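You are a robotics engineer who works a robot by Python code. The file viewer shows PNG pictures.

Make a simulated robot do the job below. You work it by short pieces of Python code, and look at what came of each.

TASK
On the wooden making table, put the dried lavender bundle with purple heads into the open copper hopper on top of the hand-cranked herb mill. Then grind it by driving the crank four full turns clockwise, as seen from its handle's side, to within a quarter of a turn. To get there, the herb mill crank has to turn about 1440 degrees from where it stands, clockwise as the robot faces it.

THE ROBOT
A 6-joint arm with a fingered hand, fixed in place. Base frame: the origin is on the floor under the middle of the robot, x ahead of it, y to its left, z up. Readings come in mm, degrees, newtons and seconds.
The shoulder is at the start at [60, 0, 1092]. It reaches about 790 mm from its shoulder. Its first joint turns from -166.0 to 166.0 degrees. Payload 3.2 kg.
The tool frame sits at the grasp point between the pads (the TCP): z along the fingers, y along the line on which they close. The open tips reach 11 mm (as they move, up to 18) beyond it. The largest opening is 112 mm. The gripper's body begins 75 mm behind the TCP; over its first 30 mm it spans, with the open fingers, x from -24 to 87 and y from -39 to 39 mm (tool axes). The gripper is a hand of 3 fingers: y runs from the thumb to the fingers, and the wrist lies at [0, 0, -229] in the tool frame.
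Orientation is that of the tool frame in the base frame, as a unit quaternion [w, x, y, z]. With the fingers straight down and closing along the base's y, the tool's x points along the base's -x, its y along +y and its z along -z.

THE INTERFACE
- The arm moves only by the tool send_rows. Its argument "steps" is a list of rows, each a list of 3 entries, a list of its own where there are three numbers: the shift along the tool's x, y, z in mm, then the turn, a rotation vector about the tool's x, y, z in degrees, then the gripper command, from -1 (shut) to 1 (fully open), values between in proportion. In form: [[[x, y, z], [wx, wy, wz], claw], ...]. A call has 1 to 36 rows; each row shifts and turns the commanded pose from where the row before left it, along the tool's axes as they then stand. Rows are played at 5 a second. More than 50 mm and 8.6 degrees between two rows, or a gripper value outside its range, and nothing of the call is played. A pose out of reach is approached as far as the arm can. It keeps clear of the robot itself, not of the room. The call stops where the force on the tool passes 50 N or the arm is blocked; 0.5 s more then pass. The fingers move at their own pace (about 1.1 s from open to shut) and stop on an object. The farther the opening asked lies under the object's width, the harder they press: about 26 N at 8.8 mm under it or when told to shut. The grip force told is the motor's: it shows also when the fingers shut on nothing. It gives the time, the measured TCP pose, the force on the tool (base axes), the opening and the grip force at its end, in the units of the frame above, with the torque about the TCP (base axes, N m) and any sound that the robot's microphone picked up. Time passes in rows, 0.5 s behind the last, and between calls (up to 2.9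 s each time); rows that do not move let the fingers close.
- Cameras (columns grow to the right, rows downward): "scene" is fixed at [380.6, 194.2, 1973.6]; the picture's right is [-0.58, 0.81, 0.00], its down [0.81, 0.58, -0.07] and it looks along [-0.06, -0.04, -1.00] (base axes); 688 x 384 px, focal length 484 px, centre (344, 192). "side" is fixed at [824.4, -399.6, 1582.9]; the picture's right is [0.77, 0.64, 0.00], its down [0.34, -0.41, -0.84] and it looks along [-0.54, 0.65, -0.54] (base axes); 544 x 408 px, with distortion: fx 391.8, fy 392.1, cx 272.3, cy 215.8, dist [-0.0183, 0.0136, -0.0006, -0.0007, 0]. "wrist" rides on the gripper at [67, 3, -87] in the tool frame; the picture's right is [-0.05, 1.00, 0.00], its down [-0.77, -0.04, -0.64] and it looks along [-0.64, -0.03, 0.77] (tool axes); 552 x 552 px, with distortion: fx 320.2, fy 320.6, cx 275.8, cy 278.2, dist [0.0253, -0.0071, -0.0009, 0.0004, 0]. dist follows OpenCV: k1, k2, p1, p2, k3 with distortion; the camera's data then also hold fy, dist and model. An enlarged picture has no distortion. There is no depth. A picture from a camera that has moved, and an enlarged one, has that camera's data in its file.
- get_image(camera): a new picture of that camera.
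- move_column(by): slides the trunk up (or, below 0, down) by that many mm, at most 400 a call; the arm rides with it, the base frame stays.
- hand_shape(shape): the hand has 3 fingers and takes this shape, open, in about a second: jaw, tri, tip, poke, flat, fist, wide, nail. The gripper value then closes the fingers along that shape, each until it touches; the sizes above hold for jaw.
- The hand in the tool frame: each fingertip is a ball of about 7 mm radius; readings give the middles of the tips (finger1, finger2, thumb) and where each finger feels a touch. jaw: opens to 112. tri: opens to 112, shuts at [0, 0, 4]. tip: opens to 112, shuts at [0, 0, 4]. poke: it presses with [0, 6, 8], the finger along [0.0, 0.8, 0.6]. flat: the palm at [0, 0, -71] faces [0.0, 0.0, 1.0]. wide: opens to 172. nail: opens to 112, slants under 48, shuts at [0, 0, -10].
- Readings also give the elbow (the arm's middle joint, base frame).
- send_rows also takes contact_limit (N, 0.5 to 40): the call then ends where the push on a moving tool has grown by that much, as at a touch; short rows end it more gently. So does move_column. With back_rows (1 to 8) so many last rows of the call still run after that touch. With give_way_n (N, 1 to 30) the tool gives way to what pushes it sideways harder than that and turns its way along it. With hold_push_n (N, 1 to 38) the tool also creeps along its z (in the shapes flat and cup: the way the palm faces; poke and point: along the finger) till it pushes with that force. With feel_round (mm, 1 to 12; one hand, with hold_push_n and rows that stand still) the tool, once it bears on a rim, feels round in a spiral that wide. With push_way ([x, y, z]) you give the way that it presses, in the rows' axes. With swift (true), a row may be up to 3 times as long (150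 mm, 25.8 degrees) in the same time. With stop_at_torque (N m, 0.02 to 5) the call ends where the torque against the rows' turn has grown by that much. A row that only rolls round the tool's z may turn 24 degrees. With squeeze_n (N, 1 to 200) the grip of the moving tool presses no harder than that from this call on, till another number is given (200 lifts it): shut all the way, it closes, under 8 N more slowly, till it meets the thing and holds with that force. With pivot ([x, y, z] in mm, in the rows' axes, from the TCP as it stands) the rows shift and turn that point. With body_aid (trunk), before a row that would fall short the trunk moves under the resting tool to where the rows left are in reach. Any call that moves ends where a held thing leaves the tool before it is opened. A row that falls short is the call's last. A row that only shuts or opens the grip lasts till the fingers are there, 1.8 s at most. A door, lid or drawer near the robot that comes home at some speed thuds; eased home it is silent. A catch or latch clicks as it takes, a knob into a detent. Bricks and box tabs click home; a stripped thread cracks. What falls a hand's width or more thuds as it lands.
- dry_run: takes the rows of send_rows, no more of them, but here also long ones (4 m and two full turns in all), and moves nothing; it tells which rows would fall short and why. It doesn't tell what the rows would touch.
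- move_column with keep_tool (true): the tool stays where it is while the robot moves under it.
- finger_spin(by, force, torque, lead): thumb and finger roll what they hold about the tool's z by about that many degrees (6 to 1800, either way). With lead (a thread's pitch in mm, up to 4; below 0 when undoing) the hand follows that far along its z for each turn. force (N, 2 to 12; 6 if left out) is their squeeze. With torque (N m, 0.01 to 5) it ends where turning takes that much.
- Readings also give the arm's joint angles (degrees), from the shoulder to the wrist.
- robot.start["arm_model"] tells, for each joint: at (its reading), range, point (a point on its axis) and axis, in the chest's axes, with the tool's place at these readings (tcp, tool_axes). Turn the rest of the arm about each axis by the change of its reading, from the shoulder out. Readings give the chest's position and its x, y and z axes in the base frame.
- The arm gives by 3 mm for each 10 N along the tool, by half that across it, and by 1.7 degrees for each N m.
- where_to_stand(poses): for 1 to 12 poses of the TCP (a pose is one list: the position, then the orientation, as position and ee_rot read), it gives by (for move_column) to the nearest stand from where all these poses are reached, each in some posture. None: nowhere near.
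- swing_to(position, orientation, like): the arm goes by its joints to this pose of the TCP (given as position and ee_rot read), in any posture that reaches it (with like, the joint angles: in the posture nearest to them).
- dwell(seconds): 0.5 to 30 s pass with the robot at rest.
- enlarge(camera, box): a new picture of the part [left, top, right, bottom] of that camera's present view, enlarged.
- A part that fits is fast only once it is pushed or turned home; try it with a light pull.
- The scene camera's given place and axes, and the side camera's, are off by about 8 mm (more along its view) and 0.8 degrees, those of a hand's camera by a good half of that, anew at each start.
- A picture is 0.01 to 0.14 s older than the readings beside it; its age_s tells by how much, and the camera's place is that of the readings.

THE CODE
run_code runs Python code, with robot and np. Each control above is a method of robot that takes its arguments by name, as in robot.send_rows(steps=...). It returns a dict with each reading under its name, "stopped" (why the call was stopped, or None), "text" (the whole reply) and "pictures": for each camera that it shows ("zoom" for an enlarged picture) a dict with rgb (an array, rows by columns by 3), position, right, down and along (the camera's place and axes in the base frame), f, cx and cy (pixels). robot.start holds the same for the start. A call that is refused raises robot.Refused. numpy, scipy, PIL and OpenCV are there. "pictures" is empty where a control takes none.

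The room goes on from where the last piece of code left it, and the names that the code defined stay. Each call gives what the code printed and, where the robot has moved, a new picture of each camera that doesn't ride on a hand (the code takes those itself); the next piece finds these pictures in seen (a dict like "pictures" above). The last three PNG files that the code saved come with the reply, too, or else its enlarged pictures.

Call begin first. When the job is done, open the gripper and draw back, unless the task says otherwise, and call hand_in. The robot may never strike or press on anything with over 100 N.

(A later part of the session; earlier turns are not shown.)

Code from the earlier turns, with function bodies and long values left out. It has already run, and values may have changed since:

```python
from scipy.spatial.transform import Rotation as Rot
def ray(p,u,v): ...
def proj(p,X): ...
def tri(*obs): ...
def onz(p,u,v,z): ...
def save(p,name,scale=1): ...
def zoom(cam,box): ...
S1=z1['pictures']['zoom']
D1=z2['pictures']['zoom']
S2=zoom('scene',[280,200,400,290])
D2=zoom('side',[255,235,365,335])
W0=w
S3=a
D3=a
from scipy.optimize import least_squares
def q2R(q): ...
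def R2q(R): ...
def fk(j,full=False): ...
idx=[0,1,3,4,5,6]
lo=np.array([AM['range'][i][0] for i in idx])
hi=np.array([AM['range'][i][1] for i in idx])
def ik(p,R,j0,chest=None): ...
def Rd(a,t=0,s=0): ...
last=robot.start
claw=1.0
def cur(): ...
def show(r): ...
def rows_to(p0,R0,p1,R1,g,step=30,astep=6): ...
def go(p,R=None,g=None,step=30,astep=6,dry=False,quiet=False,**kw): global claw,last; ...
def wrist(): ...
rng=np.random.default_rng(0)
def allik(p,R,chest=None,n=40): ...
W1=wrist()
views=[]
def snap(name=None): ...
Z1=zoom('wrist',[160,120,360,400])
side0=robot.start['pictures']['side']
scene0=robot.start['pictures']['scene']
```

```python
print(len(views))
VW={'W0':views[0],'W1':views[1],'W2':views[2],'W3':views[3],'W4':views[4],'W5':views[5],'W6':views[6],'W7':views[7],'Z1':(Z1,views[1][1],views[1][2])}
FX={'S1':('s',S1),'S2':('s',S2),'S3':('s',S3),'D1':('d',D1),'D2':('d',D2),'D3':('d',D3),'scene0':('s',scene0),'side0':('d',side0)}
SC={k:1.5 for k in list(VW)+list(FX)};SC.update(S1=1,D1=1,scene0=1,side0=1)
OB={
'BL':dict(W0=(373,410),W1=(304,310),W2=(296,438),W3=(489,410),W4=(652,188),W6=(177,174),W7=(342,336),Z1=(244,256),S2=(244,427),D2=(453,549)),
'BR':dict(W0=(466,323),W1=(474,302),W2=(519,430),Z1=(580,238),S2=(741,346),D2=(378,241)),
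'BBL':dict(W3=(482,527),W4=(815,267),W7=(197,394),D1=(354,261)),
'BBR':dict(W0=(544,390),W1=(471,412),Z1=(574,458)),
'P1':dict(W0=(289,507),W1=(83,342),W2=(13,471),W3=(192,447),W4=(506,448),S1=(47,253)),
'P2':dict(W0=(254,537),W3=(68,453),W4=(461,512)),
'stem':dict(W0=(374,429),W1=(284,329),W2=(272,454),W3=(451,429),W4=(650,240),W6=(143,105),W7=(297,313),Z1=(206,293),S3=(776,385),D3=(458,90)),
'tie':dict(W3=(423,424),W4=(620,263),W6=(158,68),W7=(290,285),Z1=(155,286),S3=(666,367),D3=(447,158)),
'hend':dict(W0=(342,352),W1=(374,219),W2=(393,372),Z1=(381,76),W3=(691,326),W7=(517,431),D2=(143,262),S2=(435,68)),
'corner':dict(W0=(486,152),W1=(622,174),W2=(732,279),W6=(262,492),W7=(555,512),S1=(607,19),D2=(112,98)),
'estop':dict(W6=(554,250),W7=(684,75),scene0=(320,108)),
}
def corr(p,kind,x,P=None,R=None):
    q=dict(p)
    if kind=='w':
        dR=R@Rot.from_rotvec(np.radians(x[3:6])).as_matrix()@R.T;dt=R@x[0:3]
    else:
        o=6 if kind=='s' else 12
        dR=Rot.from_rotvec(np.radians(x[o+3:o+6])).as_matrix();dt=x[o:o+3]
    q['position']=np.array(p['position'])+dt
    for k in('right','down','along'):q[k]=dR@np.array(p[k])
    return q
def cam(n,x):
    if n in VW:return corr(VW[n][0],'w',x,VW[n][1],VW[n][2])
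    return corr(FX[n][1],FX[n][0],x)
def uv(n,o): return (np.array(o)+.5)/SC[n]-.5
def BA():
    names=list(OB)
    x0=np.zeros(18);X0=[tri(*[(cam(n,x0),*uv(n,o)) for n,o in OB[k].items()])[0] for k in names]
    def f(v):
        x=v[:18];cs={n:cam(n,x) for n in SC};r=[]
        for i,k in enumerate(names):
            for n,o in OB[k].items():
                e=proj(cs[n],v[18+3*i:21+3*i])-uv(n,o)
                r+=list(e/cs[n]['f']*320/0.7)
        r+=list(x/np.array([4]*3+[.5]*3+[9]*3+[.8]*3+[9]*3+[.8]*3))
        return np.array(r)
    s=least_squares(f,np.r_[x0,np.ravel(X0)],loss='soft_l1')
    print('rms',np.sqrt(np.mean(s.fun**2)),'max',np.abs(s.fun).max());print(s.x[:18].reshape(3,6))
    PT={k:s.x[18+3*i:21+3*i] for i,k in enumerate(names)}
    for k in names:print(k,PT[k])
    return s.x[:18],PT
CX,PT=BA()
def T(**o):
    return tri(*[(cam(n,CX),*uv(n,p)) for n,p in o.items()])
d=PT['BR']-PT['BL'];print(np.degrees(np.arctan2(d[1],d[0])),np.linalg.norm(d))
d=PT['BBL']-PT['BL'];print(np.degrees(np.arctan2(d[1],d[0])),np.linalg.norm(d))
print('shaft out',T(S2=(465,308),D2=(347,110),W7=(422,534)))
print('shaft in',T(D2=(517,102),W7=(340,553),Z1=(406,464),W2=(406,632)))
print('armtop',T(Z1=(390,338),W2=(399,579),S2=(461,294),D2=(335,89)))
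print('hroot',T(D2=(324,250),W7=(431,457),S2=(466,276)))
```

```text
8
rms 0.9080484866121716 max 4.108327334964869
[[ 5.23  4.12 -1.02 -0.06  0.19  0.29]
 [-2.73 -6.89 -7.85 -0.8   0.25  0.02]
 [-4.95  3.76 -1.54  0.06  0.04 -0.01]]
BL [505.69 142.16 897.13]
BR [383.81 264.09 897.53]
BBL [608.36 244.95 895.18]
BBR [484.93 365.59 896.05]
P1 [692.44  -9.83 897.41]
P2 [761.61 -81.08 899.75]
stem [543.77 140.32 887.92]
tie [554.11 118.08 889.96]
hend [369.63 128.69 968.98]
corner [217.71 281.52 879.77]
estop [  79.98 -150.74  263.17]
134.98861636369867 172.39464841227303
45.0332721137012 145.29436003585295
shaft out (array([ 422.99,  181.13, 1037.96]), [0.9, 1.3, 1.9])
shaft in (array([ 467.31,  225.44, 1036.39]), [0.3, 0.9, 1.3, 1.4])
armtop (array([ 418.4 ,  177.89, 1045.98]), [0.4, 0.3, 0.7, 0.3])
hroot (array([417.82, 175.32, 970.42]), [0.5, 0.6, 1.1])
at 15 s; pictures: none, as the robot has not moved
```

```python
MC=(PT['BL']+PT['BR']+PT['BBL']+PT['BBR'])/4;MC[2]=0
U=np.array([1,1,0])/2**.5;V=np.array([-1,1,0])/2**.5;Zv=np.array([0,0,1.])
def M(u,v,z):return MC+u*U+v*V+z*Zv
def toM(p):p=np.array(p)-MC;return np.array([p@U,p@V,p[2]])
print(MC)
for n,o in [('Z1',(400,635)),('Z1',(400,773)),('Z1',(177,662)),('Z1',(625,650)),('S1',(400,224)),('S1',(420,349)),('S1',(292,300)),('S1',(519,270)),('D1',(315,106)),('D1',(283,32)),('D1',(263,70)),('D1',(334,65)),('W7',(290,683)),('W7',(335,758))]:
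    c=cam(n,CX);print(n,o,[toM(onz(c,*uv(n,o),z)) for z in (1120,1135,1150)])
print('tip',T(W7=(236,118),S3=(208,318),D3=(420,535),W3=(291,402)))
for n,o in [('S3',(208,318)),('S3',(312,190)),('S3',(232,400)),('S3',(345,400)),('S3',(378,230)),('S3',(776,385)),('S3',(666,367)),('S3',(330,310)),('S3',(480,335))]:
    print(o,onz(cam(n,CX),*uv(n,o),895))
print(T(S3=(400,274),D3=(375,325),W7=(283,196)))
```

```text
[495.7 254.2   0. ]
Z1 (400, 635) [array([ -30.59,    0.79, 1120.  ]), array([ -47.76,    3.1 , 1135.  ]), array([ -64.92,    5.41, 1150.  ])]
Z1 (400, 773) [array([  55.07,   -7.22, 1120.  ]), array([  32.26,   -4.38, 1135.  ]), array([   9.44,   -1.54, 1150.  ])]
Z1 (177, 662) [array([ -20.35,  -82.42, 1120.  ]), array([ -38.19,  -74.62, 1135.  ]), array([ -56.03,  -66.82, 1150.  ])]
Z1 (625, 650) [array([ -17.82,   81.75, 1120.  ]), array([ -35.83,   78.72, 1135.  ]), array([ -53.84,   75.69, 1150.  ])]
S1 (400, 224) [array([ -44.62,    4.62, 1120.  ]), array([ -46.14,    5.18, 1135.  ]), array([ -47.67,    5.74, 1150.  ])]
S1 (420, 349) [array([  44.74,    4.63, 1120.  ]), array([  41.63,    5.19, 1135.  ]), array([  38.52,    5.75, 1150.  ])]
S1 (292, 300) [array([  -3.83,  -80.45, 1120.  ]), array([  -6.08,  -78.38, 1135.  ]), array([  -8.32,  -76.32, 1150.  ])]
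S1 (519, 270) [array([   1.22,   83.7 , 1120.  ]), array([  -1.12,   82.86, 1135.  ]), array([  -3.46,   82.01, 1150.  ])]
D1 (315, 106) [array([   1.87,  -65.47, 1120.  ]), array([  -5.7 ,  -85.73, 1135.  ]), array([ -13.26, -105.99, 1150.  ])]
D1 (283, 32) [array([   5.99,   96.24, 1120.  ]), array([  -1.71,   70.72, 1135.  ]), array([  -9.41,   45.2 , 1150.  ])]
D1 (263, 70) [array([ -38.79,   10.72, 1120.  ]), array([ -45.03,  -12.01, 1135.  ]), array([ -51.27,  -34.75, 1150.  ])]
D1 (334, 65) [array([  47.29,   13.74, 1120.  ]), array([  38.25,   -9.1 , 1135.  ]), array([  29.21,  -31.93, 1150.  ])]
W7 (290, 683) [array([ -23.18,   -7.64, 1120.  ]), array([ -46.29,  -38.14, 1135.  ]), array([ -69.41,  -68.63, 1150.  ])]
W7 (335, 758) [array([  15.97,  112.09, 1120.  ]), array([ -12.27,   65.93, 1135.  ]), array([ -40.5 ,   19.77, 1150.  ])]
tip (array([608.44,  25.65, 886.04]), [0.8, 0.7, 1.8, 1.6])
(208, 318) [606.91  26.4  895.  ]
(312, 190) [569.69  28.35 895.  ]
(232, 400) [618.54  41.99 895.  ]
(345, 400) [603.41  62.97 895.  ]
(378, 230) [568.12  46.08 895.  ]
(776, 385) [543.01 140.9  895.  ]
(666, 367) [554.45 118.09 895.  ]
(330, 310) [589.1  48.  895. ]
(480, 335) [573.54  79.26 895.  ]
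(array([571.82,  56.58, 898.48]), [0.7, 0.7, 1.3])
at 15 s; pictures: none, as the robot has not moved
```

```python
def grip(g,n=1,**kw):
    global last,claw
    claw=g;last=robot.send_rows(steps=[[[0,0,0],[0,0,0],float(g)]]*n,**kw);return last
for g in (0.3,0,-0.3,-0.5,-0.7,-0.9,-0.1):
    r=grip(g);print(g,r['width'],r['fingertips'])
go((570,80,1000),Rd(116.4))
W8=snap('a.png')
print(last['text'])
```

```text
0.3 70.6 [[10.0, 42.6, 5.0], [-9.6, 42.4, 4.9], [0.3, -43.9, 3.6]]
0 53.7 [[10.1, 33.4, 5.7], [-9.7, 33.1, 4.6], [0.0, -35.5, 4.6]]
-0.3 38.3 [[10.1, 26.1, 4.5], [-10.5, 26.0, 4.6], [-0.1, -27.3, 4.1]]
-0.5 29.0 [[9.6, 20.3, 3.0], [-9.3, 19.8, 4.0], [0.4, -19.6, 3.2]]
-0.7 16.4 [[10.1, 13.2, 3.6], [-9.9, 13.7, 4.2], [-0.1, -13.0, 2.3]]
-0.9 4.6 [[10.0, 4.7, 2.4], [-10.6, 5.3, 2.0], [0.0, -3.2, 0.8]]
-0.1 50.0 [[10.2, 31.1, 3.6], [-10.1, 30.8, 3.8], [0.0, -32.6, 2.4]]
{'stopped': None, 'time_s': 24.7, 'position': [568.9, 78.5, 1000.3], 'ee_rot': [-0.001, 0.851, -0.525, 0.0], 'ft_force': [0.2, 0.0, -0.2], 'moment': [0.04, 0.0, 0.01], 'width': 50.2, 'grip_force': 0.1, 'joint angles': [-8.7, 51.6, 0.0, 50.1, -28.0, 93.6, 134.0]}
time_s: 24.7
position: [568.9, 78.5, 1000.3]
ee_rot: [-0.001, 0.851, -0.525, 0.0]
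ft_force: [0.2, 0.0, -0.2]
moment: [0.04, 0.0, 0.01]
width: 50.2
grip_force: 0.1
shape: jaw
fingertips: [[10.2, 31.1, 3.6], [-10.1, 30.8, 3.8], [0.0, -32.6, 2.4]]
joint angles: [-8.7, 51.6, 0.0, 50.1, -28.0, 93.6, 134.0]
elbow: [309.3, 37.1, 1250.1]
joints allow a turn about the tool's z of: [30.0, -300.0]
trunk travel left (down, up): [-575.0, 15.0]
chest position: [-0.4, 1.2, 1092.0]
chest axes: [[1.0, 0.0, 0.0002], [0.0, 1.0, 0.0], [-0.0002, 0.0, 1.0]]
at 25 s; pictures: scene, side, a.png
```

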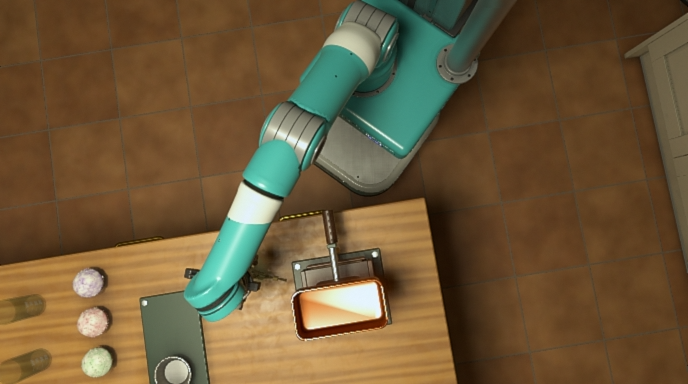

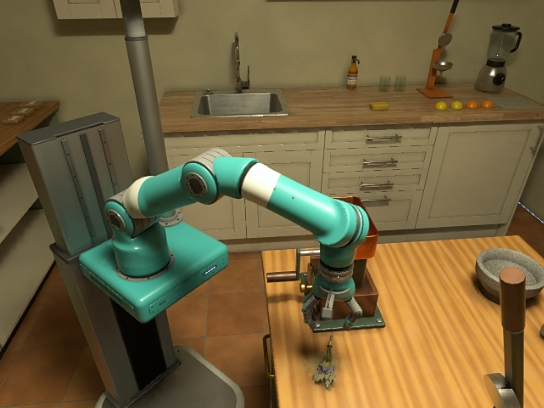

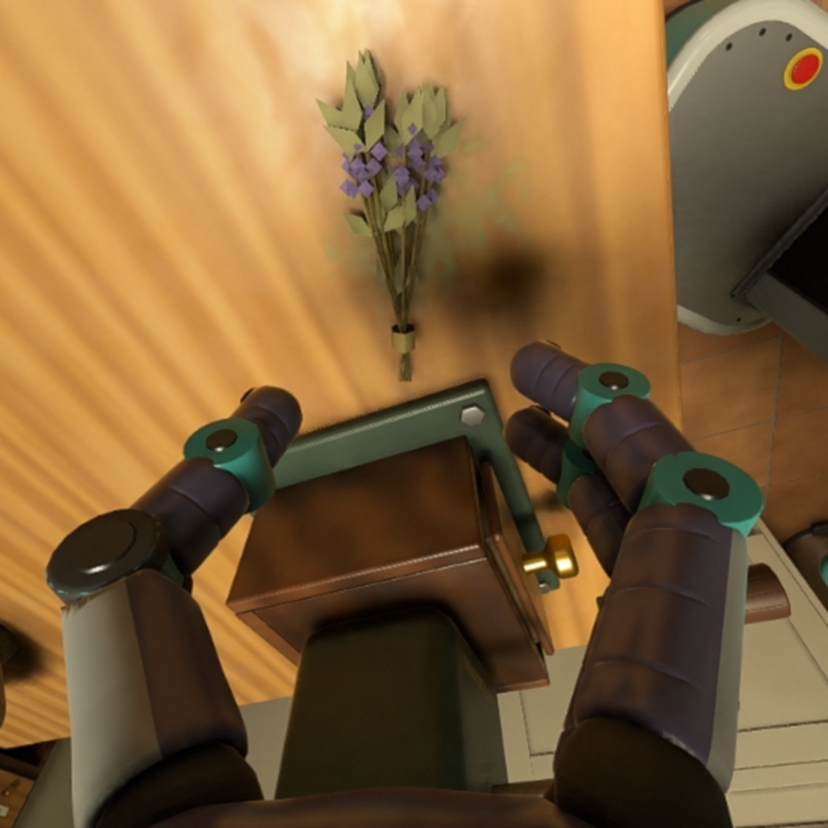

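```python
VW['W8']=views[-1];SC['W8']=1.5
OB['stem']['W8']=(405,380);OB['tie']['W8']=(403,338);OB['BL']['W8']=(472,414);OB['estop']['W8']=(804,68)
OB['tip']=dict(W7=(236,118),S3=(208,318),D3=(420,535),W3=(291,402),W8=(365,50))
CX,PT=BA()
c=cam('W8',CX)
for o in [(403,300),(382,260),(418,260),(368,220),(428,220),(345,180),(445,175),(395,130)]:
    print(o,onz(c,*uv('W8',o),891))
go((568,89,940),Rd(116.4))
W9=snap('a.png')
save(zoom('scene',[160,200,400,380]),'b.png',1.3)
```

```text
rms 0.9044051135856249 max 4.161296477979722
[[ 5.01  4.26 -1.23 -0.05  0.23  0.31]
 [-1.2  -7.45 -7.53 -0.76  0.33 -0.05]
 [-6.24  7.14 -2.3  -0.04  0.01  0.  ]]
BL [505.9  142.26 896.5 ]
BR [383.83 264.19 897.35]
BBL [608.27 244.83 895.39]
BBR [484.95 365.62 895.85]
P1 [692.13  -9.83 897.62]
P2 [761.5  -81.1  899.77]
stem [543.9  140.56 888.02]
tie [554.35 118.41 889.41]
hend [369.62 128.77 969.12]
corner [217.7  281.71 879.57]
estop [  76.78 -150.96  256.76]
tip [607.16  25.23 889.07]
(403, 300) [562.26  99.94 891.  ]
(382, 260) [577.21  86.91 891.  ]
(418, 260) [563.43  80.91 891.  ]
(368, 220) [588.06  74.14 891.  ]
(428, 220) [566.28  64.66 891.  ]
(345, 180) [600.91  64.02 891.  ]
(445, 175) [567.18  47.47 891.  ]
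(395, 130) [589.74  41.56 891.  ]
{'stopped': None, 'time_s': 25.7, 'position': [570.0, 89.6, 940.6], 'ee_rot': [-0.001, 0.849, -0.529, 0.0], 'ft_force': [-0.4, -0.6, 0.6], 'moment': [-0.02, -0.04, 0.01], 'width': 50.2, 'grip_force': 0.1, 'joint angles': [-9.9, 54.9, 0.0, 56.8, -22.9, 80.7, 140.8]}
at 26 s; pictures: scene, side, a.png, b.png
```

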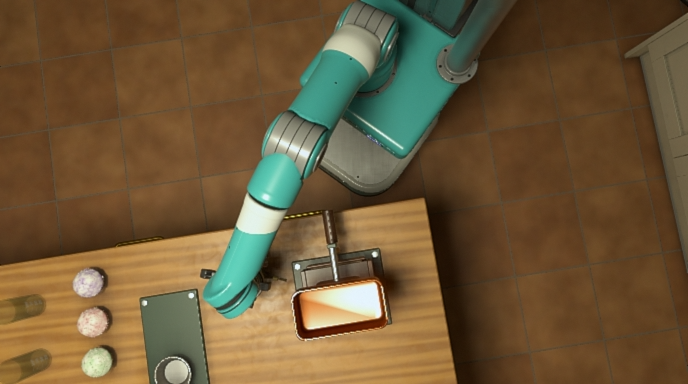

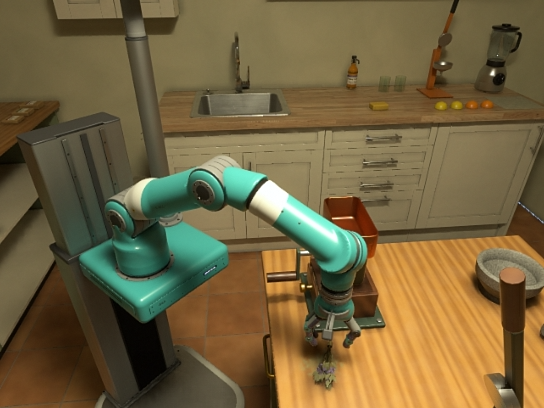

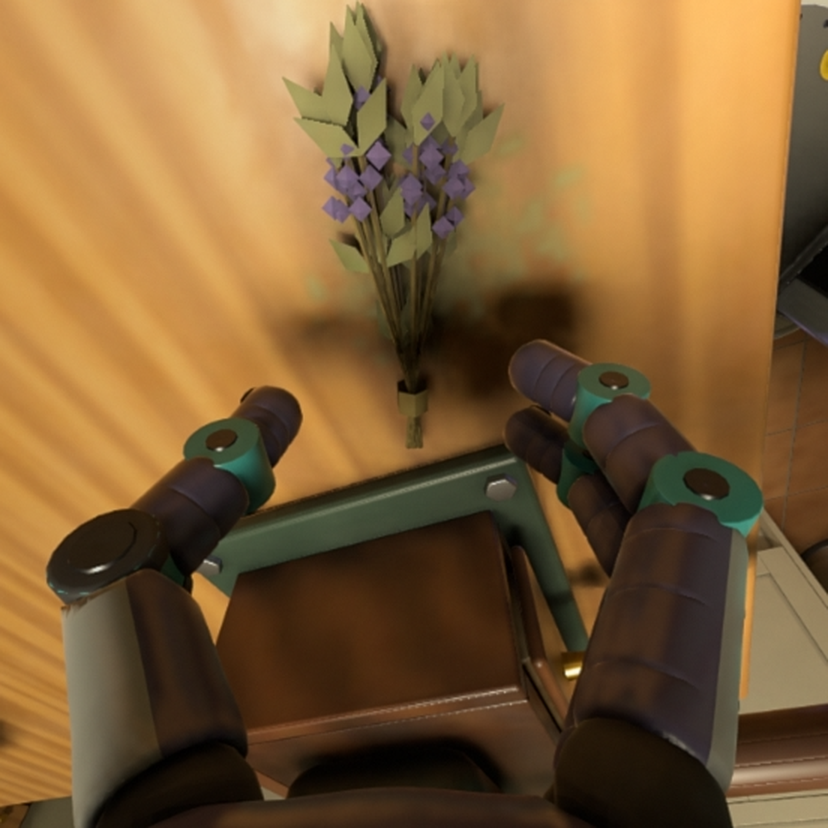

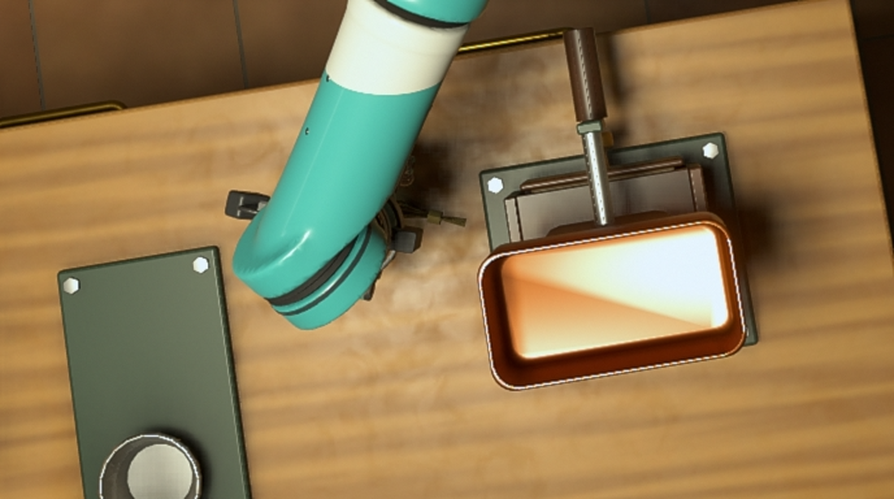

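```python
go((566,92,912),Rd(116.4),step=10)
r=go((566,92,884),Rd(116.4),step=2,contact_limit=3)
print(r['text'])
W10=snap('a.png')
```

```text
{'stopped': None, 'time_s': 26.7, 'position': [565.2, 92.1, 911.4], 'ee_rot': [-0.001, 0.849, -0.529, 0.0], 'ft_force': [-0.2, 0.3, -1.1], 'moment': [-0.02, 0.01, -0.01], 'width': 50.2, 'grip_force': 0.1, 'joint angles': [-10.3, 56.4, 0.0, 60.3, -20.7, 74.6, 143.3]}
{'stopped': "stopped in row 12: the force on the tool changed by as much as was asked; the commanded pose now lies on the row's line, as far along as the tool got", 'time_s': 29.6, 'position': [566.1, 92.5, 891.5], 'ee_rot': [0.001, 0.849, -0.528, 0.0], 'ft_force': [-0.6, -0.5, 0.1], 'moment': [0.0, 0.04, -0.03], 'width': 50.2, 'grip_force': 0.2, 'joint angles': [-10.3, 58.5, 0.0, 60.6, -20.0, 72.0, 144.0]}
time_s: 29.6
position: [566.1, 92.5, 891.5]
ee_rot: [0.001, 0.849, -0.528, 0.0]
ft_force: [-0.6, -0.5, 0.1]
moment: [0.0, 0.04, -0.03]
width: 50.2
grip_force: 0.2
shape: jaw
fingertips: [[10.2, 31.1, 3.6], [-10.1, 30.8, 3.8], [0.0, -32.6, 2.4]]
touch: [[9.9, 32.0, 12.5], [-10.7, 32.2, 11.8], -]
joint angles: [-10.3, 58.5, 0.0, 60.6, -20.0, 72.0, 144.0]
elbow: [326.4, 48.0, 1220.8]
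joints allow a turn about the tool's z of: [20.0, -310.0]
trunk travel left (down, up): [-575.0, 15.0]
chest position: [-0.3, 1.3, 1091.9]
chest axes: [[1.0, 0.0, 0.0001], [0.0, 1.0, -0.0001], [-0.0001, 0.0001, 1.0]]
stopped in row 12: the force on the tool changed by as much as was asked; the commanded pose now lies on the row's line, as far along as the tool got
at 30 s; pictures: scene, side, a.png
```

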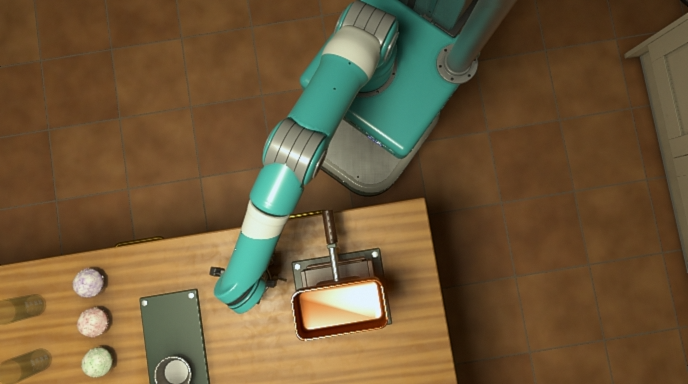

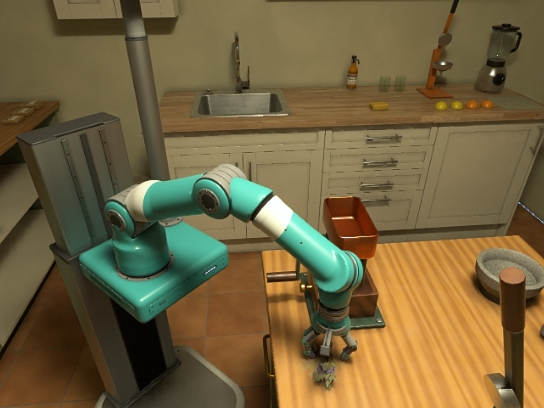

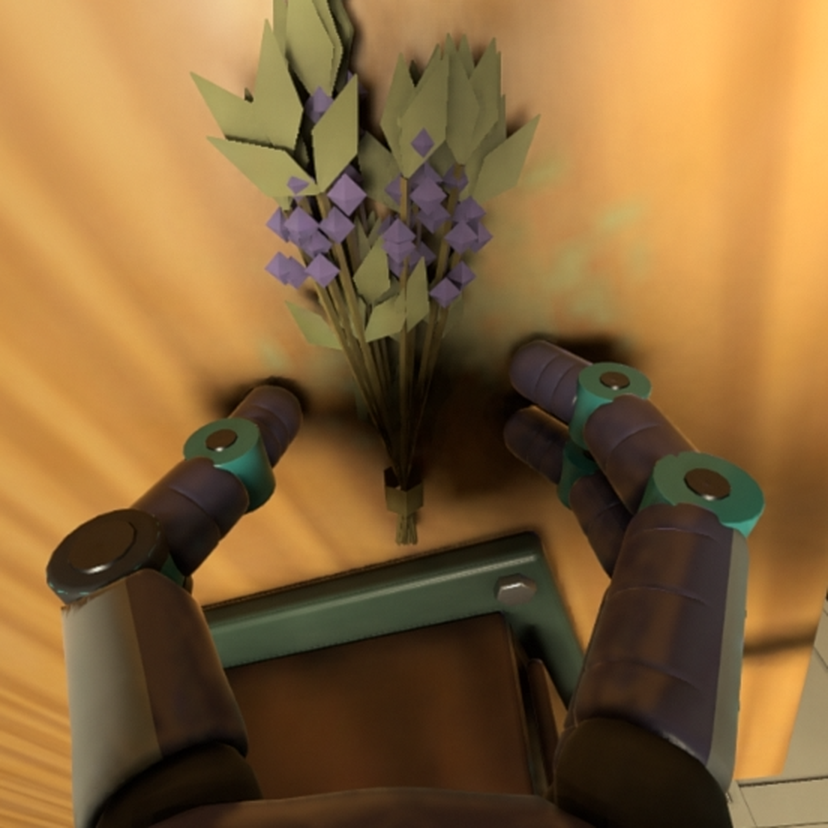

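```python
last=robot.send_rows(steps=[[[0,0,-1.5],[0,0,0],claw]]);show(last)
r=grip(-1,3,squeeze_n=9);print(r['text'])
snap('a.png');
```

```text
{'stopped': None, 'time_s': 30.0, 'position': [565.5, 91.8, 893.2], 'ee_rot': [0.001, 0.849, -0.528, 0.0], 'ft_force': [-0.7, -0.1, 0.3], 'moment': [0.01, 0.0, 0.01], 'width': 50.7, 'grip_force': 0.1, 'joint angles': [-10.3, 58.3, 0.0, 60.6, -20.0, 72.0, 144.0]}
time_s: 32.1
position: [565.5, 91.8, 893.3]
ee_rot: [0.001, 0.849, -0.528, 0.0]
ft_force: [-0.7, -0.2, 0.4]
mean force: [-0.04, 0.11, 0.02]
moment: [-0.01, 0.0, -0.03]
width: 20.8
grip_force: 9.2
shape: jaw
fingertips: [[10.3, 19.2, 4.5], [-10.4, 17.0, 3.8], [0.3, -17.1, 2.4]]
touch: [[10.6, 13.9, 4.3], [-9.0, 11.8, 4.1], [0.0, -11.8, 3.7]]
joint angles: [-10.3, 58.3, 0.0, 60.6, -20.0, 72.0, 144.0]
elbow: [326.4, 48.0, 1220.8]
joints allow a turn about the tool's z of: [20.0, -310.0]
trunk travel left (down, up): [-575.0, 15.0]
chest position: [-0.2, 1.3, 1091.9]
chest axes: [[1.0, 0.0, 0.0], [0.0, 1.0, -0.0001], [0.0, 0.0001, 1.0]]
at 32 s; pictures: scene, side, a.png
```

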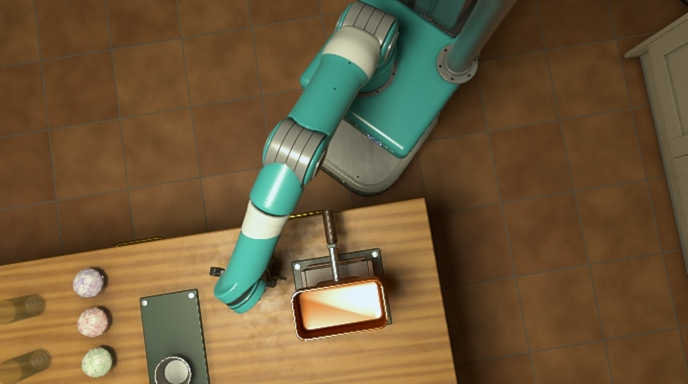

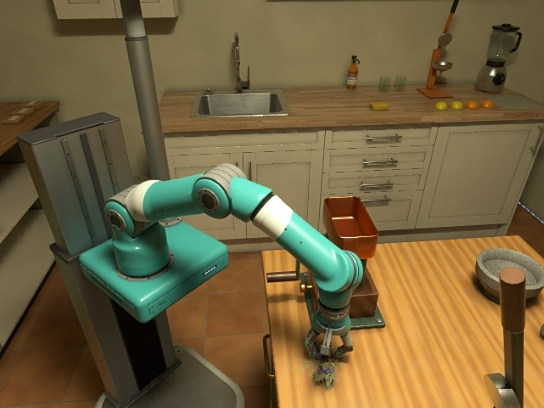

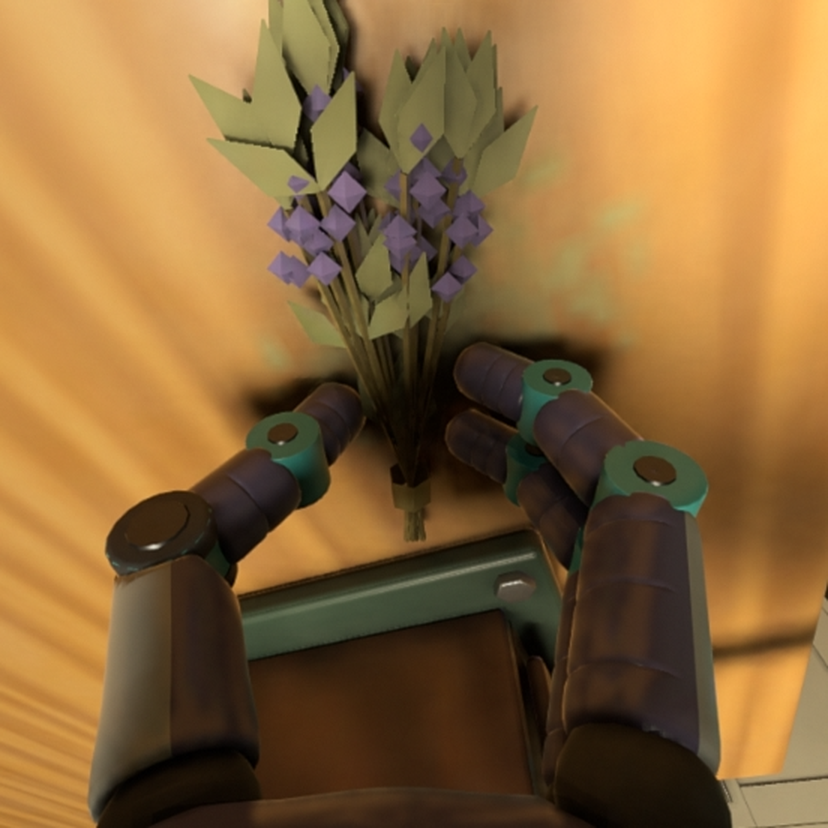

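```python
r=go((566,90,935),step=6);print(r['text'])
snap('a.png');save(zoom('side',[280,300,380,400]),'b.png',1.3)
```

```text
{'stopped': None, 'time_s': 33.9, 'position': [567.6, 89.5, 935.1], 'ee_rot': [0.0, 0.849, -0.528, 0.0], 'ft_force': [-0.2, 0.1, -0.2], 'moment': [0.01, 0.03, -0.01], 'width': 20.7, 'grip_force': 9.2, 'joint angles': [-10.1, 54.8, 0.0, 58.3, -22.5, 79.2, 141.3]}
time_s: 33.9
position: [567.6, 89.5, 935.1]
ee_rot: [0.0, 0.849, -0.528, 0.0]
ft_force: [-0.2, 0.1, -0.2]
moment: [0.01, 0.03, -0.01]
width: 20.7
grip_force: 9.2
shape: jaw
fingertips: [[10.1, 18.1, 4.4], [-9.5, 16.0, 3.3], [0.3, -17.1, 2.4]]
touch: [[9.9, 14.2, 4.0], [-9.7, 12.0, 4.0], [0.5, -11.2, 3.5]]
joint angles: [-10.1, 54.8, 0.0, 58.3, -22.5, 79.2, 141.3]
elbow: [316.2, 45.7, 1234.6]
joints allow a turn about the tool's z of: [30.0, -310.0]
trunk travel left (down, up): [-575.0, 15.0]
chest position: [-0.2, 1.3, 1091.9]
chest axes: [[1.0, 0.0, 0.0], [0.0, 1.0, -0.0001], [0.0, 0.0001, 1.0]]
at 34 s; pictures: scene, side, a.png, b.png
```

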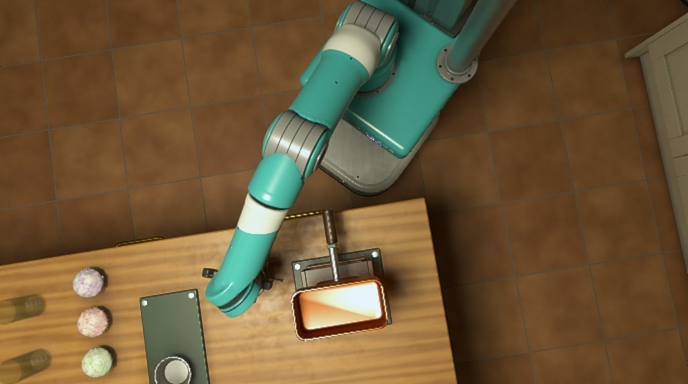

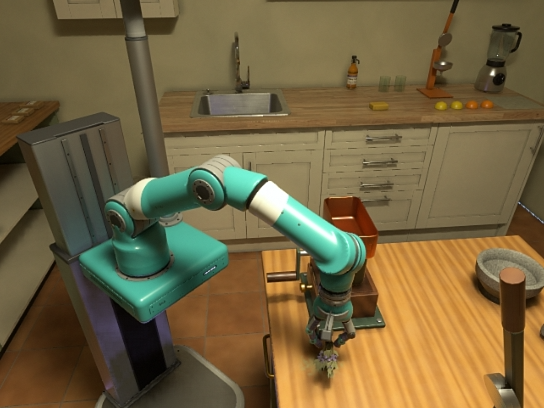

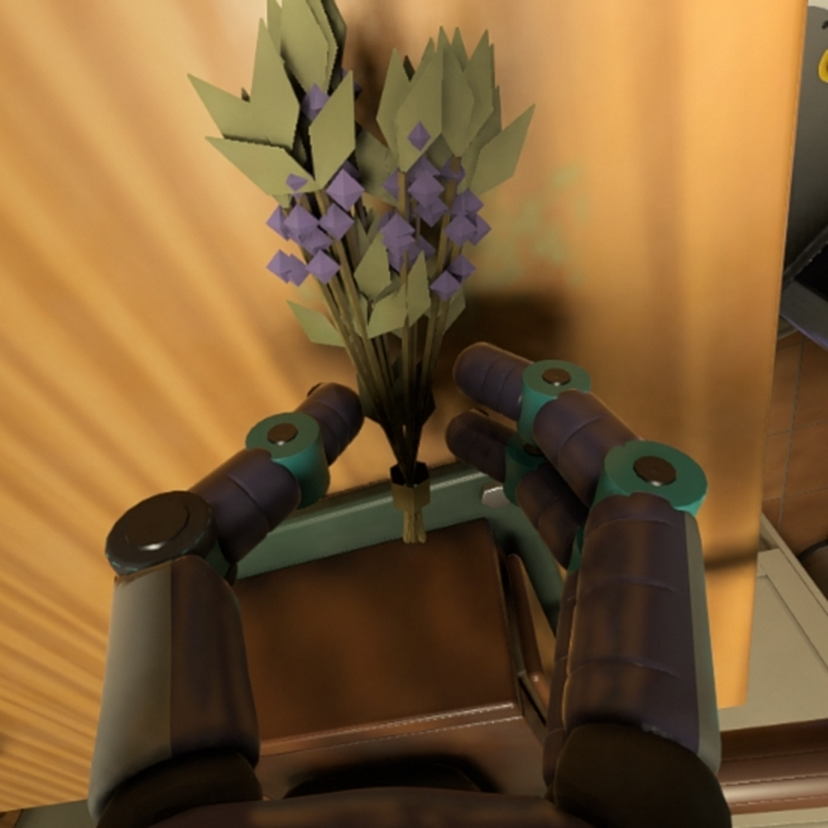

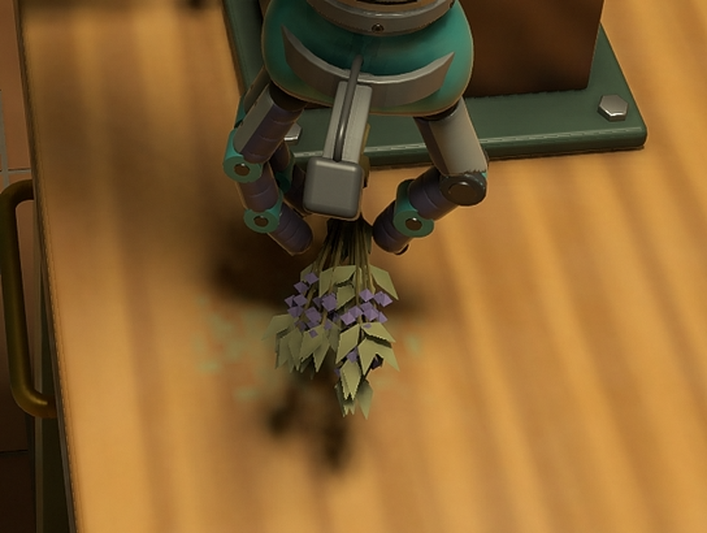

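```python
def wc(v=None):
    p,P,R=views[-1] if v is None else v
    return corr(p,'w',CX,P,R),P,R
def toolpt(u,v,axis,val,view=None,sc=1.5):
    c,P,R=wc(view);o,d=ray(c,(u+.5)/sc-.5,(v+.5)/sc-.5);o=R.T@(o-P);d=R.T@d
    return o+d*(val-o[axis])/d[axis]
for o,x in [((556,377),19),((591,380),17),((654,470),20),((707,480),18),((283,433),9),((248,440),7),((143,530),10),((107,545),8),((483,372),10),((335,410),0)]:
    print(o,toolpt(*o,0,x))
for o in [(414,541),(410,490),(300,0),(188,75),(535,103),(485,30)]: print(o,toolpt(*o,2,3))
for p,R in [((565,70,1060),Rd(116.4,0,5)),((550,70,1185),Rd(125,0,15)),(M(0,12,1185),Rd(135,0,16)),(M(0,12,1150),Rd(135,0,10)),(M(0,12,1125),Rd(135,0,6))]:
    print(p,ik(np.array(p),R,last['joint angles']))
r=go((565,70,1060),Rd(116.4,0,5),step=15,astep=3)
r=go((550,70,1185),Rd(125,0,15),step=15,astep=3)
snap('a.png');
```

```text
(556, 377) [ 19.    30.47 -12.24]
(591, 380) [ 17.    37.63 -10.88]
(654, 470) [ 20.    38.31 -37.71]
(707, 480) [ 18.    46.1  -38.12]
(283, 433) [  9.   -22.78 -13.47]
(248, 440) [  7.   -30.54 -12.9 ]
(143, 530) [ 10.   -40.17 -37.33]
(107, 545) [  8.   -46.33 -38.49]
(483, 372) [10.   19.14  3.73]
(335, 410) [  0.   -15.99   4.9 ]
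(414, 541) [-50.01   0.68   3.  ]
(410, 490) [-27.26   0.7    3.  ]
(300, 0) [73.78 -9.15  3.  ]
(188, 75) [ 66.19 -27.64   3.  ]
(535, 103) [60.18 24.9   3.  ]
(485, 30) [69.32 16.72  3.  ]
(565, 70, 1060) (array([ -7.02,  43.32,   0.  ,  53.22, -26.61,  94.21, 132.06]), 3.3078540181583216e-13)
(550, 70, 1185) (array([ -4.52,  34.42,   0.  ,  43.2 , -27.31, 108.62, 115.45]), 3.8925889482541065e-13)
[ 487.21  262.68 1185.  ] (array([-29.55,  33.19,   0.  ,  45.62, -28.21, 103.57, 132.38]), 1.4737767727306283e-13)
[ 487.21  262.68 1150.  ] (array([-30.32,  38.02,   0.  ,  43.71, -31.78, 107.51, 131.17]), 3.537849915894982e-12)
[ 487.21  262.68 1125.  ] (array([-30.8 ,  41.62,   0.  ,  42.2 , -34.08, 110.01, 130.34]), 2.3294493065243166e-13)
{'stopped': None, 'time_s': 36.2, 'position': [564.4, 71.5, 1059.7], 'ee_rot': [-0.034, 0.85, -0.526, 0.022], 'ft_force': [-0.5, 0.7, -0.3], 'moment': [0.0, -0.01, 0.01], 'width': 20.7, 'grip_force': 8.9, 'joint angles': [-7.5, 43.2, 0.0, 53.5, -27.1, 94.4, 132.4]}
{'stopped': None, 'time_s': 38.4, 'position': [549.3, 69.5, 1185.4], 'ee_rot': [-0.115, 0.88, -0.456, 0.06], 'ft_force': [-0.2, 0.5, -0.8], 'moment': [0.02, -0.02, -0.01], 'width': 20.7, 'grip_force': 9.2, 'joint angles': [-4.6, 34.3, 0.0, 43.2, -27.6, 109.0, 115.2]}
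at 38 s; pictures: scene, side, a.png
```

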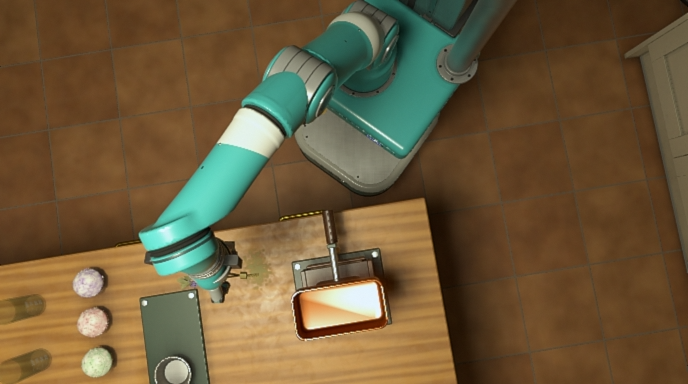

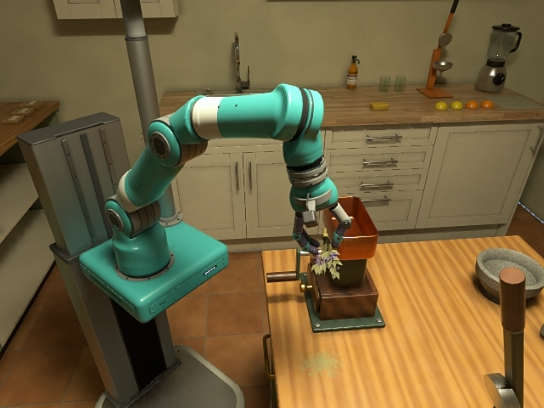

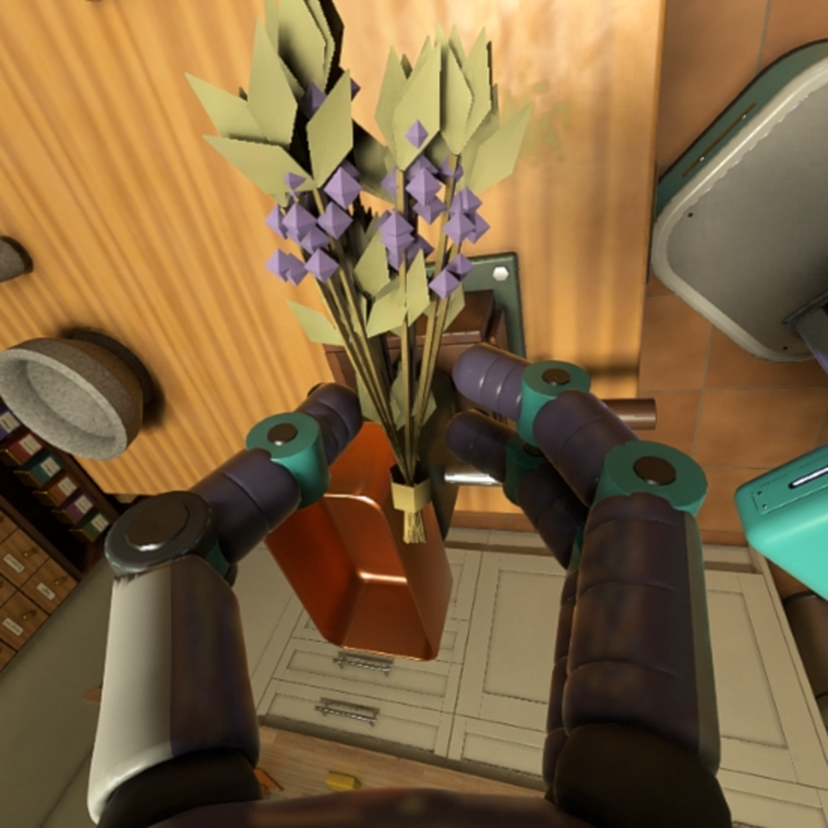

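```python
r=go(M(0,12,1175),Rd(135,0,13),step=15,astep=3)
H1=snap('a.png');save(zoom('side',[280,150,400,290]),'b.png',1.3)
print(toM(cur()[0]))
```

```text
{'stopped': None, 'time_s': 41.6, 'position': [485.9, 262.5, 1174.8], 'ee_rot': [-0.106, 0.918, -0.379, 0.045], 'ft_force': [-0.3, -0.3, 0.2], 'moment': [0.04, 0.04, -0.03], 'width': 21.0, 'grip_force': 8.6, 'joint angles': [-30.0, 36.0, 0.0, 42.4, -31.1, 107.8, 130.8]}
[  -1.06   12.8  1174.8 ]
at 42 s; pictures: scene, side, a.png, b.png
```

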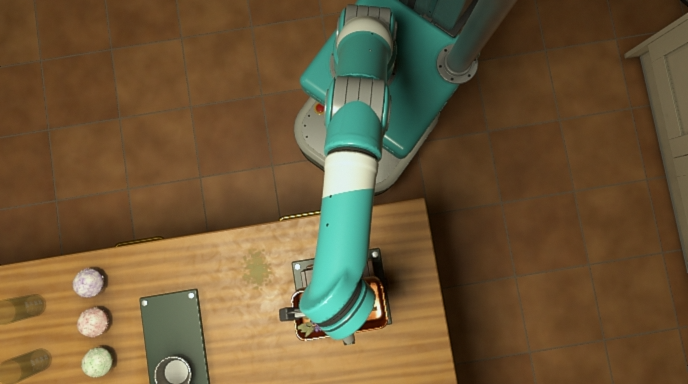

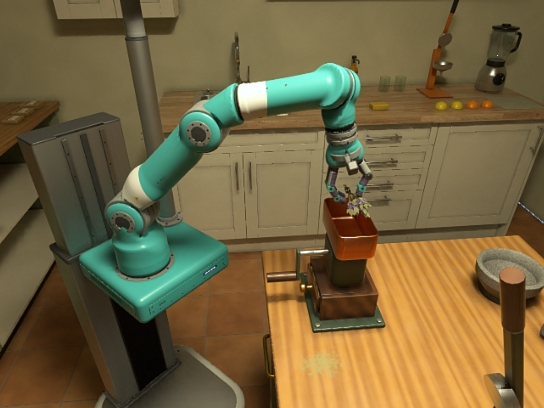

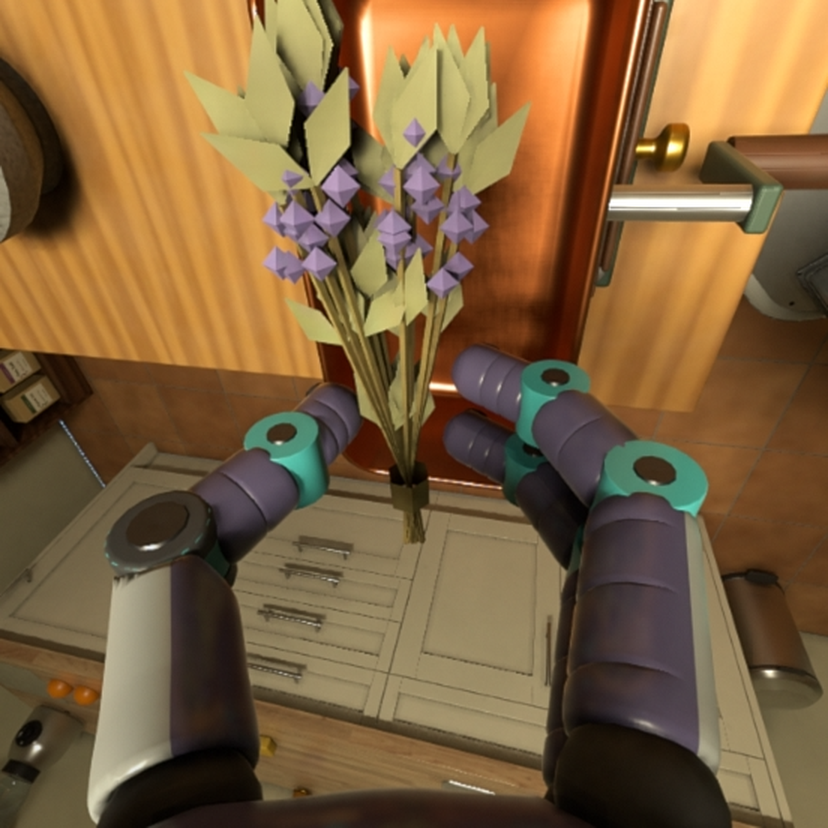

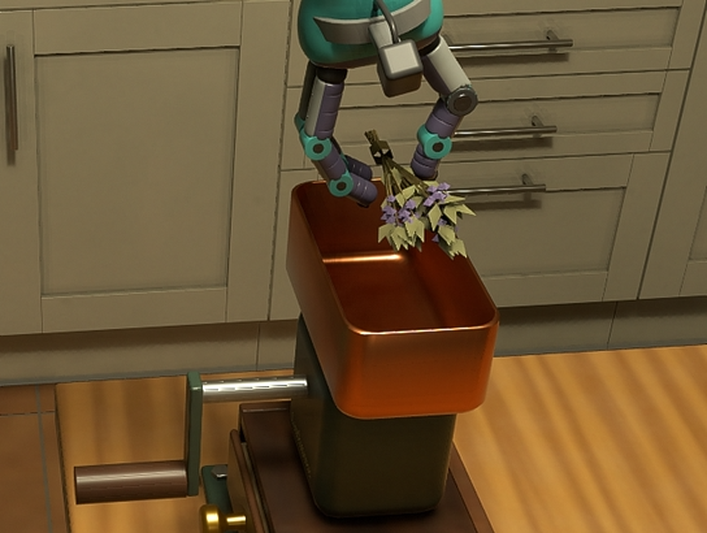

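```python
c,_,_=wc()
for o in [(637,0),(607,200),(580,360),(250,0),(318,370),(450,484)]:
    print(o,toM(onz(c,o[0]/1.5,o[1]/1.5,1132)))
print(ik(M(4,12,1123),Rd(135,0,4),last['joint angles']))
r=go(M(3,12,1150),Rd(135,0,8),step=8,astep=2,contact_limit=4)
if not r['stopped']: r=go(M(4,12,1124),Rd(135,0,4),step=4,astep=1,contact_limit=3)
print(r['text']);print(toM(cur()[0]))
H2=snap('a.png');save(zoom('side',[300,170,400,280]),'b.png',1.5)
```

```text
(637, 0) [ -39.92  -61.56 1132.  ]
(607, 200) [ -41.55  -26.78 1132.  ]
(580, 360) [ -42.66   16.77 1132.  ]
(250, 0) [  38.77  -66.06 1132.  ]
(318, 370) [  41.5    28.76 1132.  ]
(450, 484) [  -4.21   76.76 1132.  ]
(array([-31.13,  46.9 ,   0.  ,  32.41, -39.63, 119.46, 125.69]), 1.7288403453742166e-13)
{'stopped': None, 'time_s': 43.0, 'position': [490.1, 265.1, 1149.7], 'ee_rot': [-0.064, 0.922, -0.382, 0.027], 'ft_force': [-1.2, 0.5, -0.7], 'moment': [0.0, 0.0, 0.02], 'width': 21.0, 'grip_force': 9.0, 'joint angles': [-30.8, 43.5, 0.0, 33.0, -37.8, 117.8, 126.4]}
{'stopped': None, 'time_s': 44.8, 'position': [490.6, 265.9, 1125.1], 'ee_rot': [-0.031, 0.923, -0.383, 0.013], 'ft_force': [-0.2, 1.1, -0.9], 'moment': [-0.02, 0.01, 0.02], 'width': 21.0, 'grip_force': 9.0, 'joint angles': [-31.2, 47.9, 0.0, 29.9, -41.0, 121.8, 124.4]}
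time_s: 44.8
position: [490.6, 265.9, 1125.1]
ee_rot: [-0.031, 0.923, -0.383, 0.013]
ft_force: [-0.2, 1.1, -0.9]
moment: [-0.02, 0.01, 0.02]
width: 21.0
grip_force: 9.0
shape: jaw
fingertips: [[10.1, 18.1, 4.4], [-9.5, 16.0, 3.3], [-0.2, -18.9, 3.2]]
touch: [[10.5, 12.9, 3.4], [-9.0, 11.5, 4.6], [-0.2, -13.0, 3.9]]
joint angles: [-31.2, 47.9, 0.0, 29.9, -41.0, 121.8, 124.4]
elbow: [266.8, 125.5, 1267.9]
joints allow a turn about the tool's z of: [50.0, -290.0]
trunk travel left (down, up): [-575.0, 15.0]
chest position: [-0.2, 1.3, 1091.9]
chest axes: [[1.0, 0.0, 0.0], [0.0, 1.0, -0.0001], [0.0, 0.0001, 1.0]]
[   4.67   11.88 1125.1 ]
at 45 s; pictures: scene, side, a.png, b.png
```

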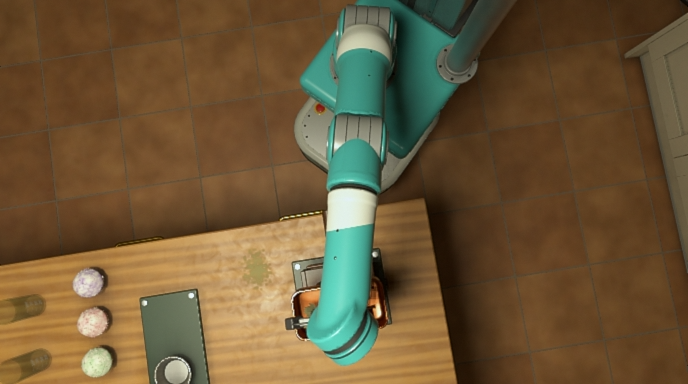

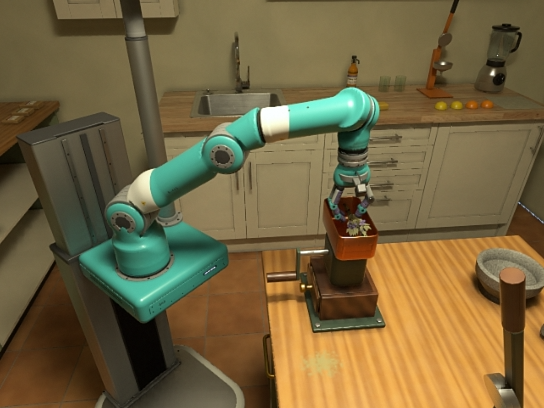

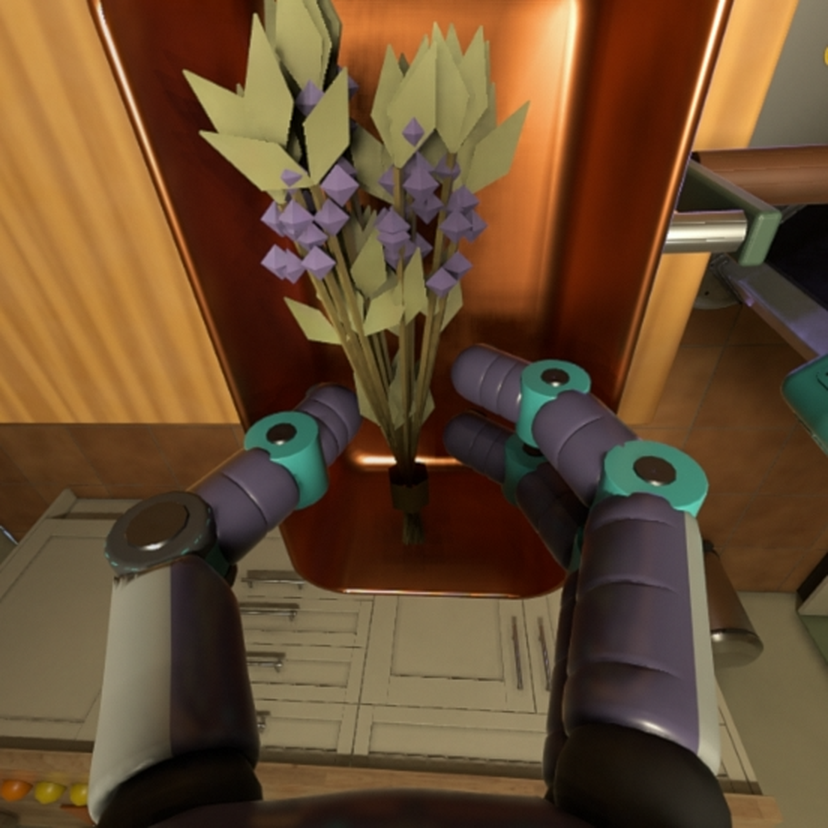

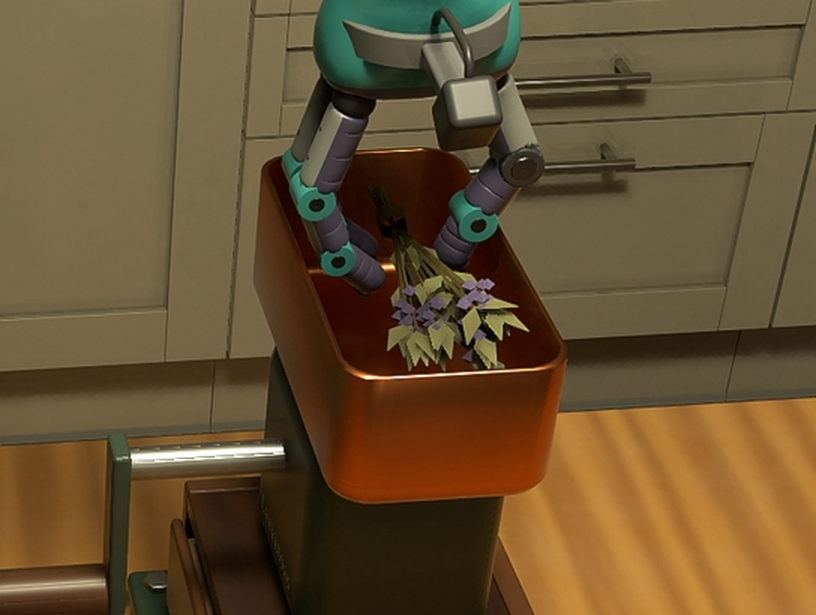

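```python
r=go(M(4,12,1122),Rd(135,0,4),step=2,astep=1,contact_limit=3)
r=grip(-0.35,3);print(r['text'])
H3=snap('a.png')
r=go(M(0,12,1185),Rd(135,0,15),step=8,astep=2,contact_limit=6)
H4=snap('b.png')
```

```text
{'stopped': None, 'time_s': 45.6, 'position': [489.5, 266.3, 1121.8], 'ee_rot': [-0.031, 0.923, -0.383, 0.013], 'ft_force': [0.3, 0.4, 0.0], 'moment': [-0.01, 0.02, 0.03], 'width': 21.0, 'grip_force': 8.9, 'joint angles': [-31.2, 46.8, 0.0, 32.8, -39.4, 119.2, 125.9]}
time_s: 47.5
position: [491.2, 266.1, 1121.2]
ee_rot: [-0.031, 0.924, -0.382, 0.014]
ft_force: [3.9, 3.9, 1.9]
mean force: [1.38, 1.45, 0.47]
moment: [-0.09, 0.03, 0.04]
width: 34.0
grip_force: 0.1
shape: jaw
fingertips: [[10.1, 23.3, 3.8], [-10.4, 23.3, 4.2], [0.0, -24.1, 2.1]]
touch: [[9.6, 42.8, -11.3], [-10.3, 43.3, -10.7], [0.1, -36.2, -6.3]]
joint angles: [-31.1, 47.0, 0.0, 32.3, -39.7, 119.6, 125.5]
elbow: [263.6, 123.9, 1270.2]
joints allow a turn about the tool's z of: [40.0, -300.0]
trunk travel left (down, up): [-575.0, 15.0]
chest position: [0.0, 0.5, 1091.5]
chest axes: [[1.0, 0.0001, -0.0005], [-0.0001, 1.0, -0.0006], [0.0005, 0.0006, 1.0]]
{'stopped': None, 'time_s': 50.5, 'position': [486.7, 260.5, 1185.7], 'ee_rot': [-0.121, 0.916, -0.379, 0.046], 'ft_force': [-0.5, -0.8, 0.2], 'moment': [0.01, 0.0, 0.0], 'width': 36.3, 'grip_force': 0.1, 'joint angles': [-29.5, 34.7, 0.0, 42.5, -29.8, 107.4, 130.5]}
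at 50 s; pictures: scene, side, a.png, b.png
```

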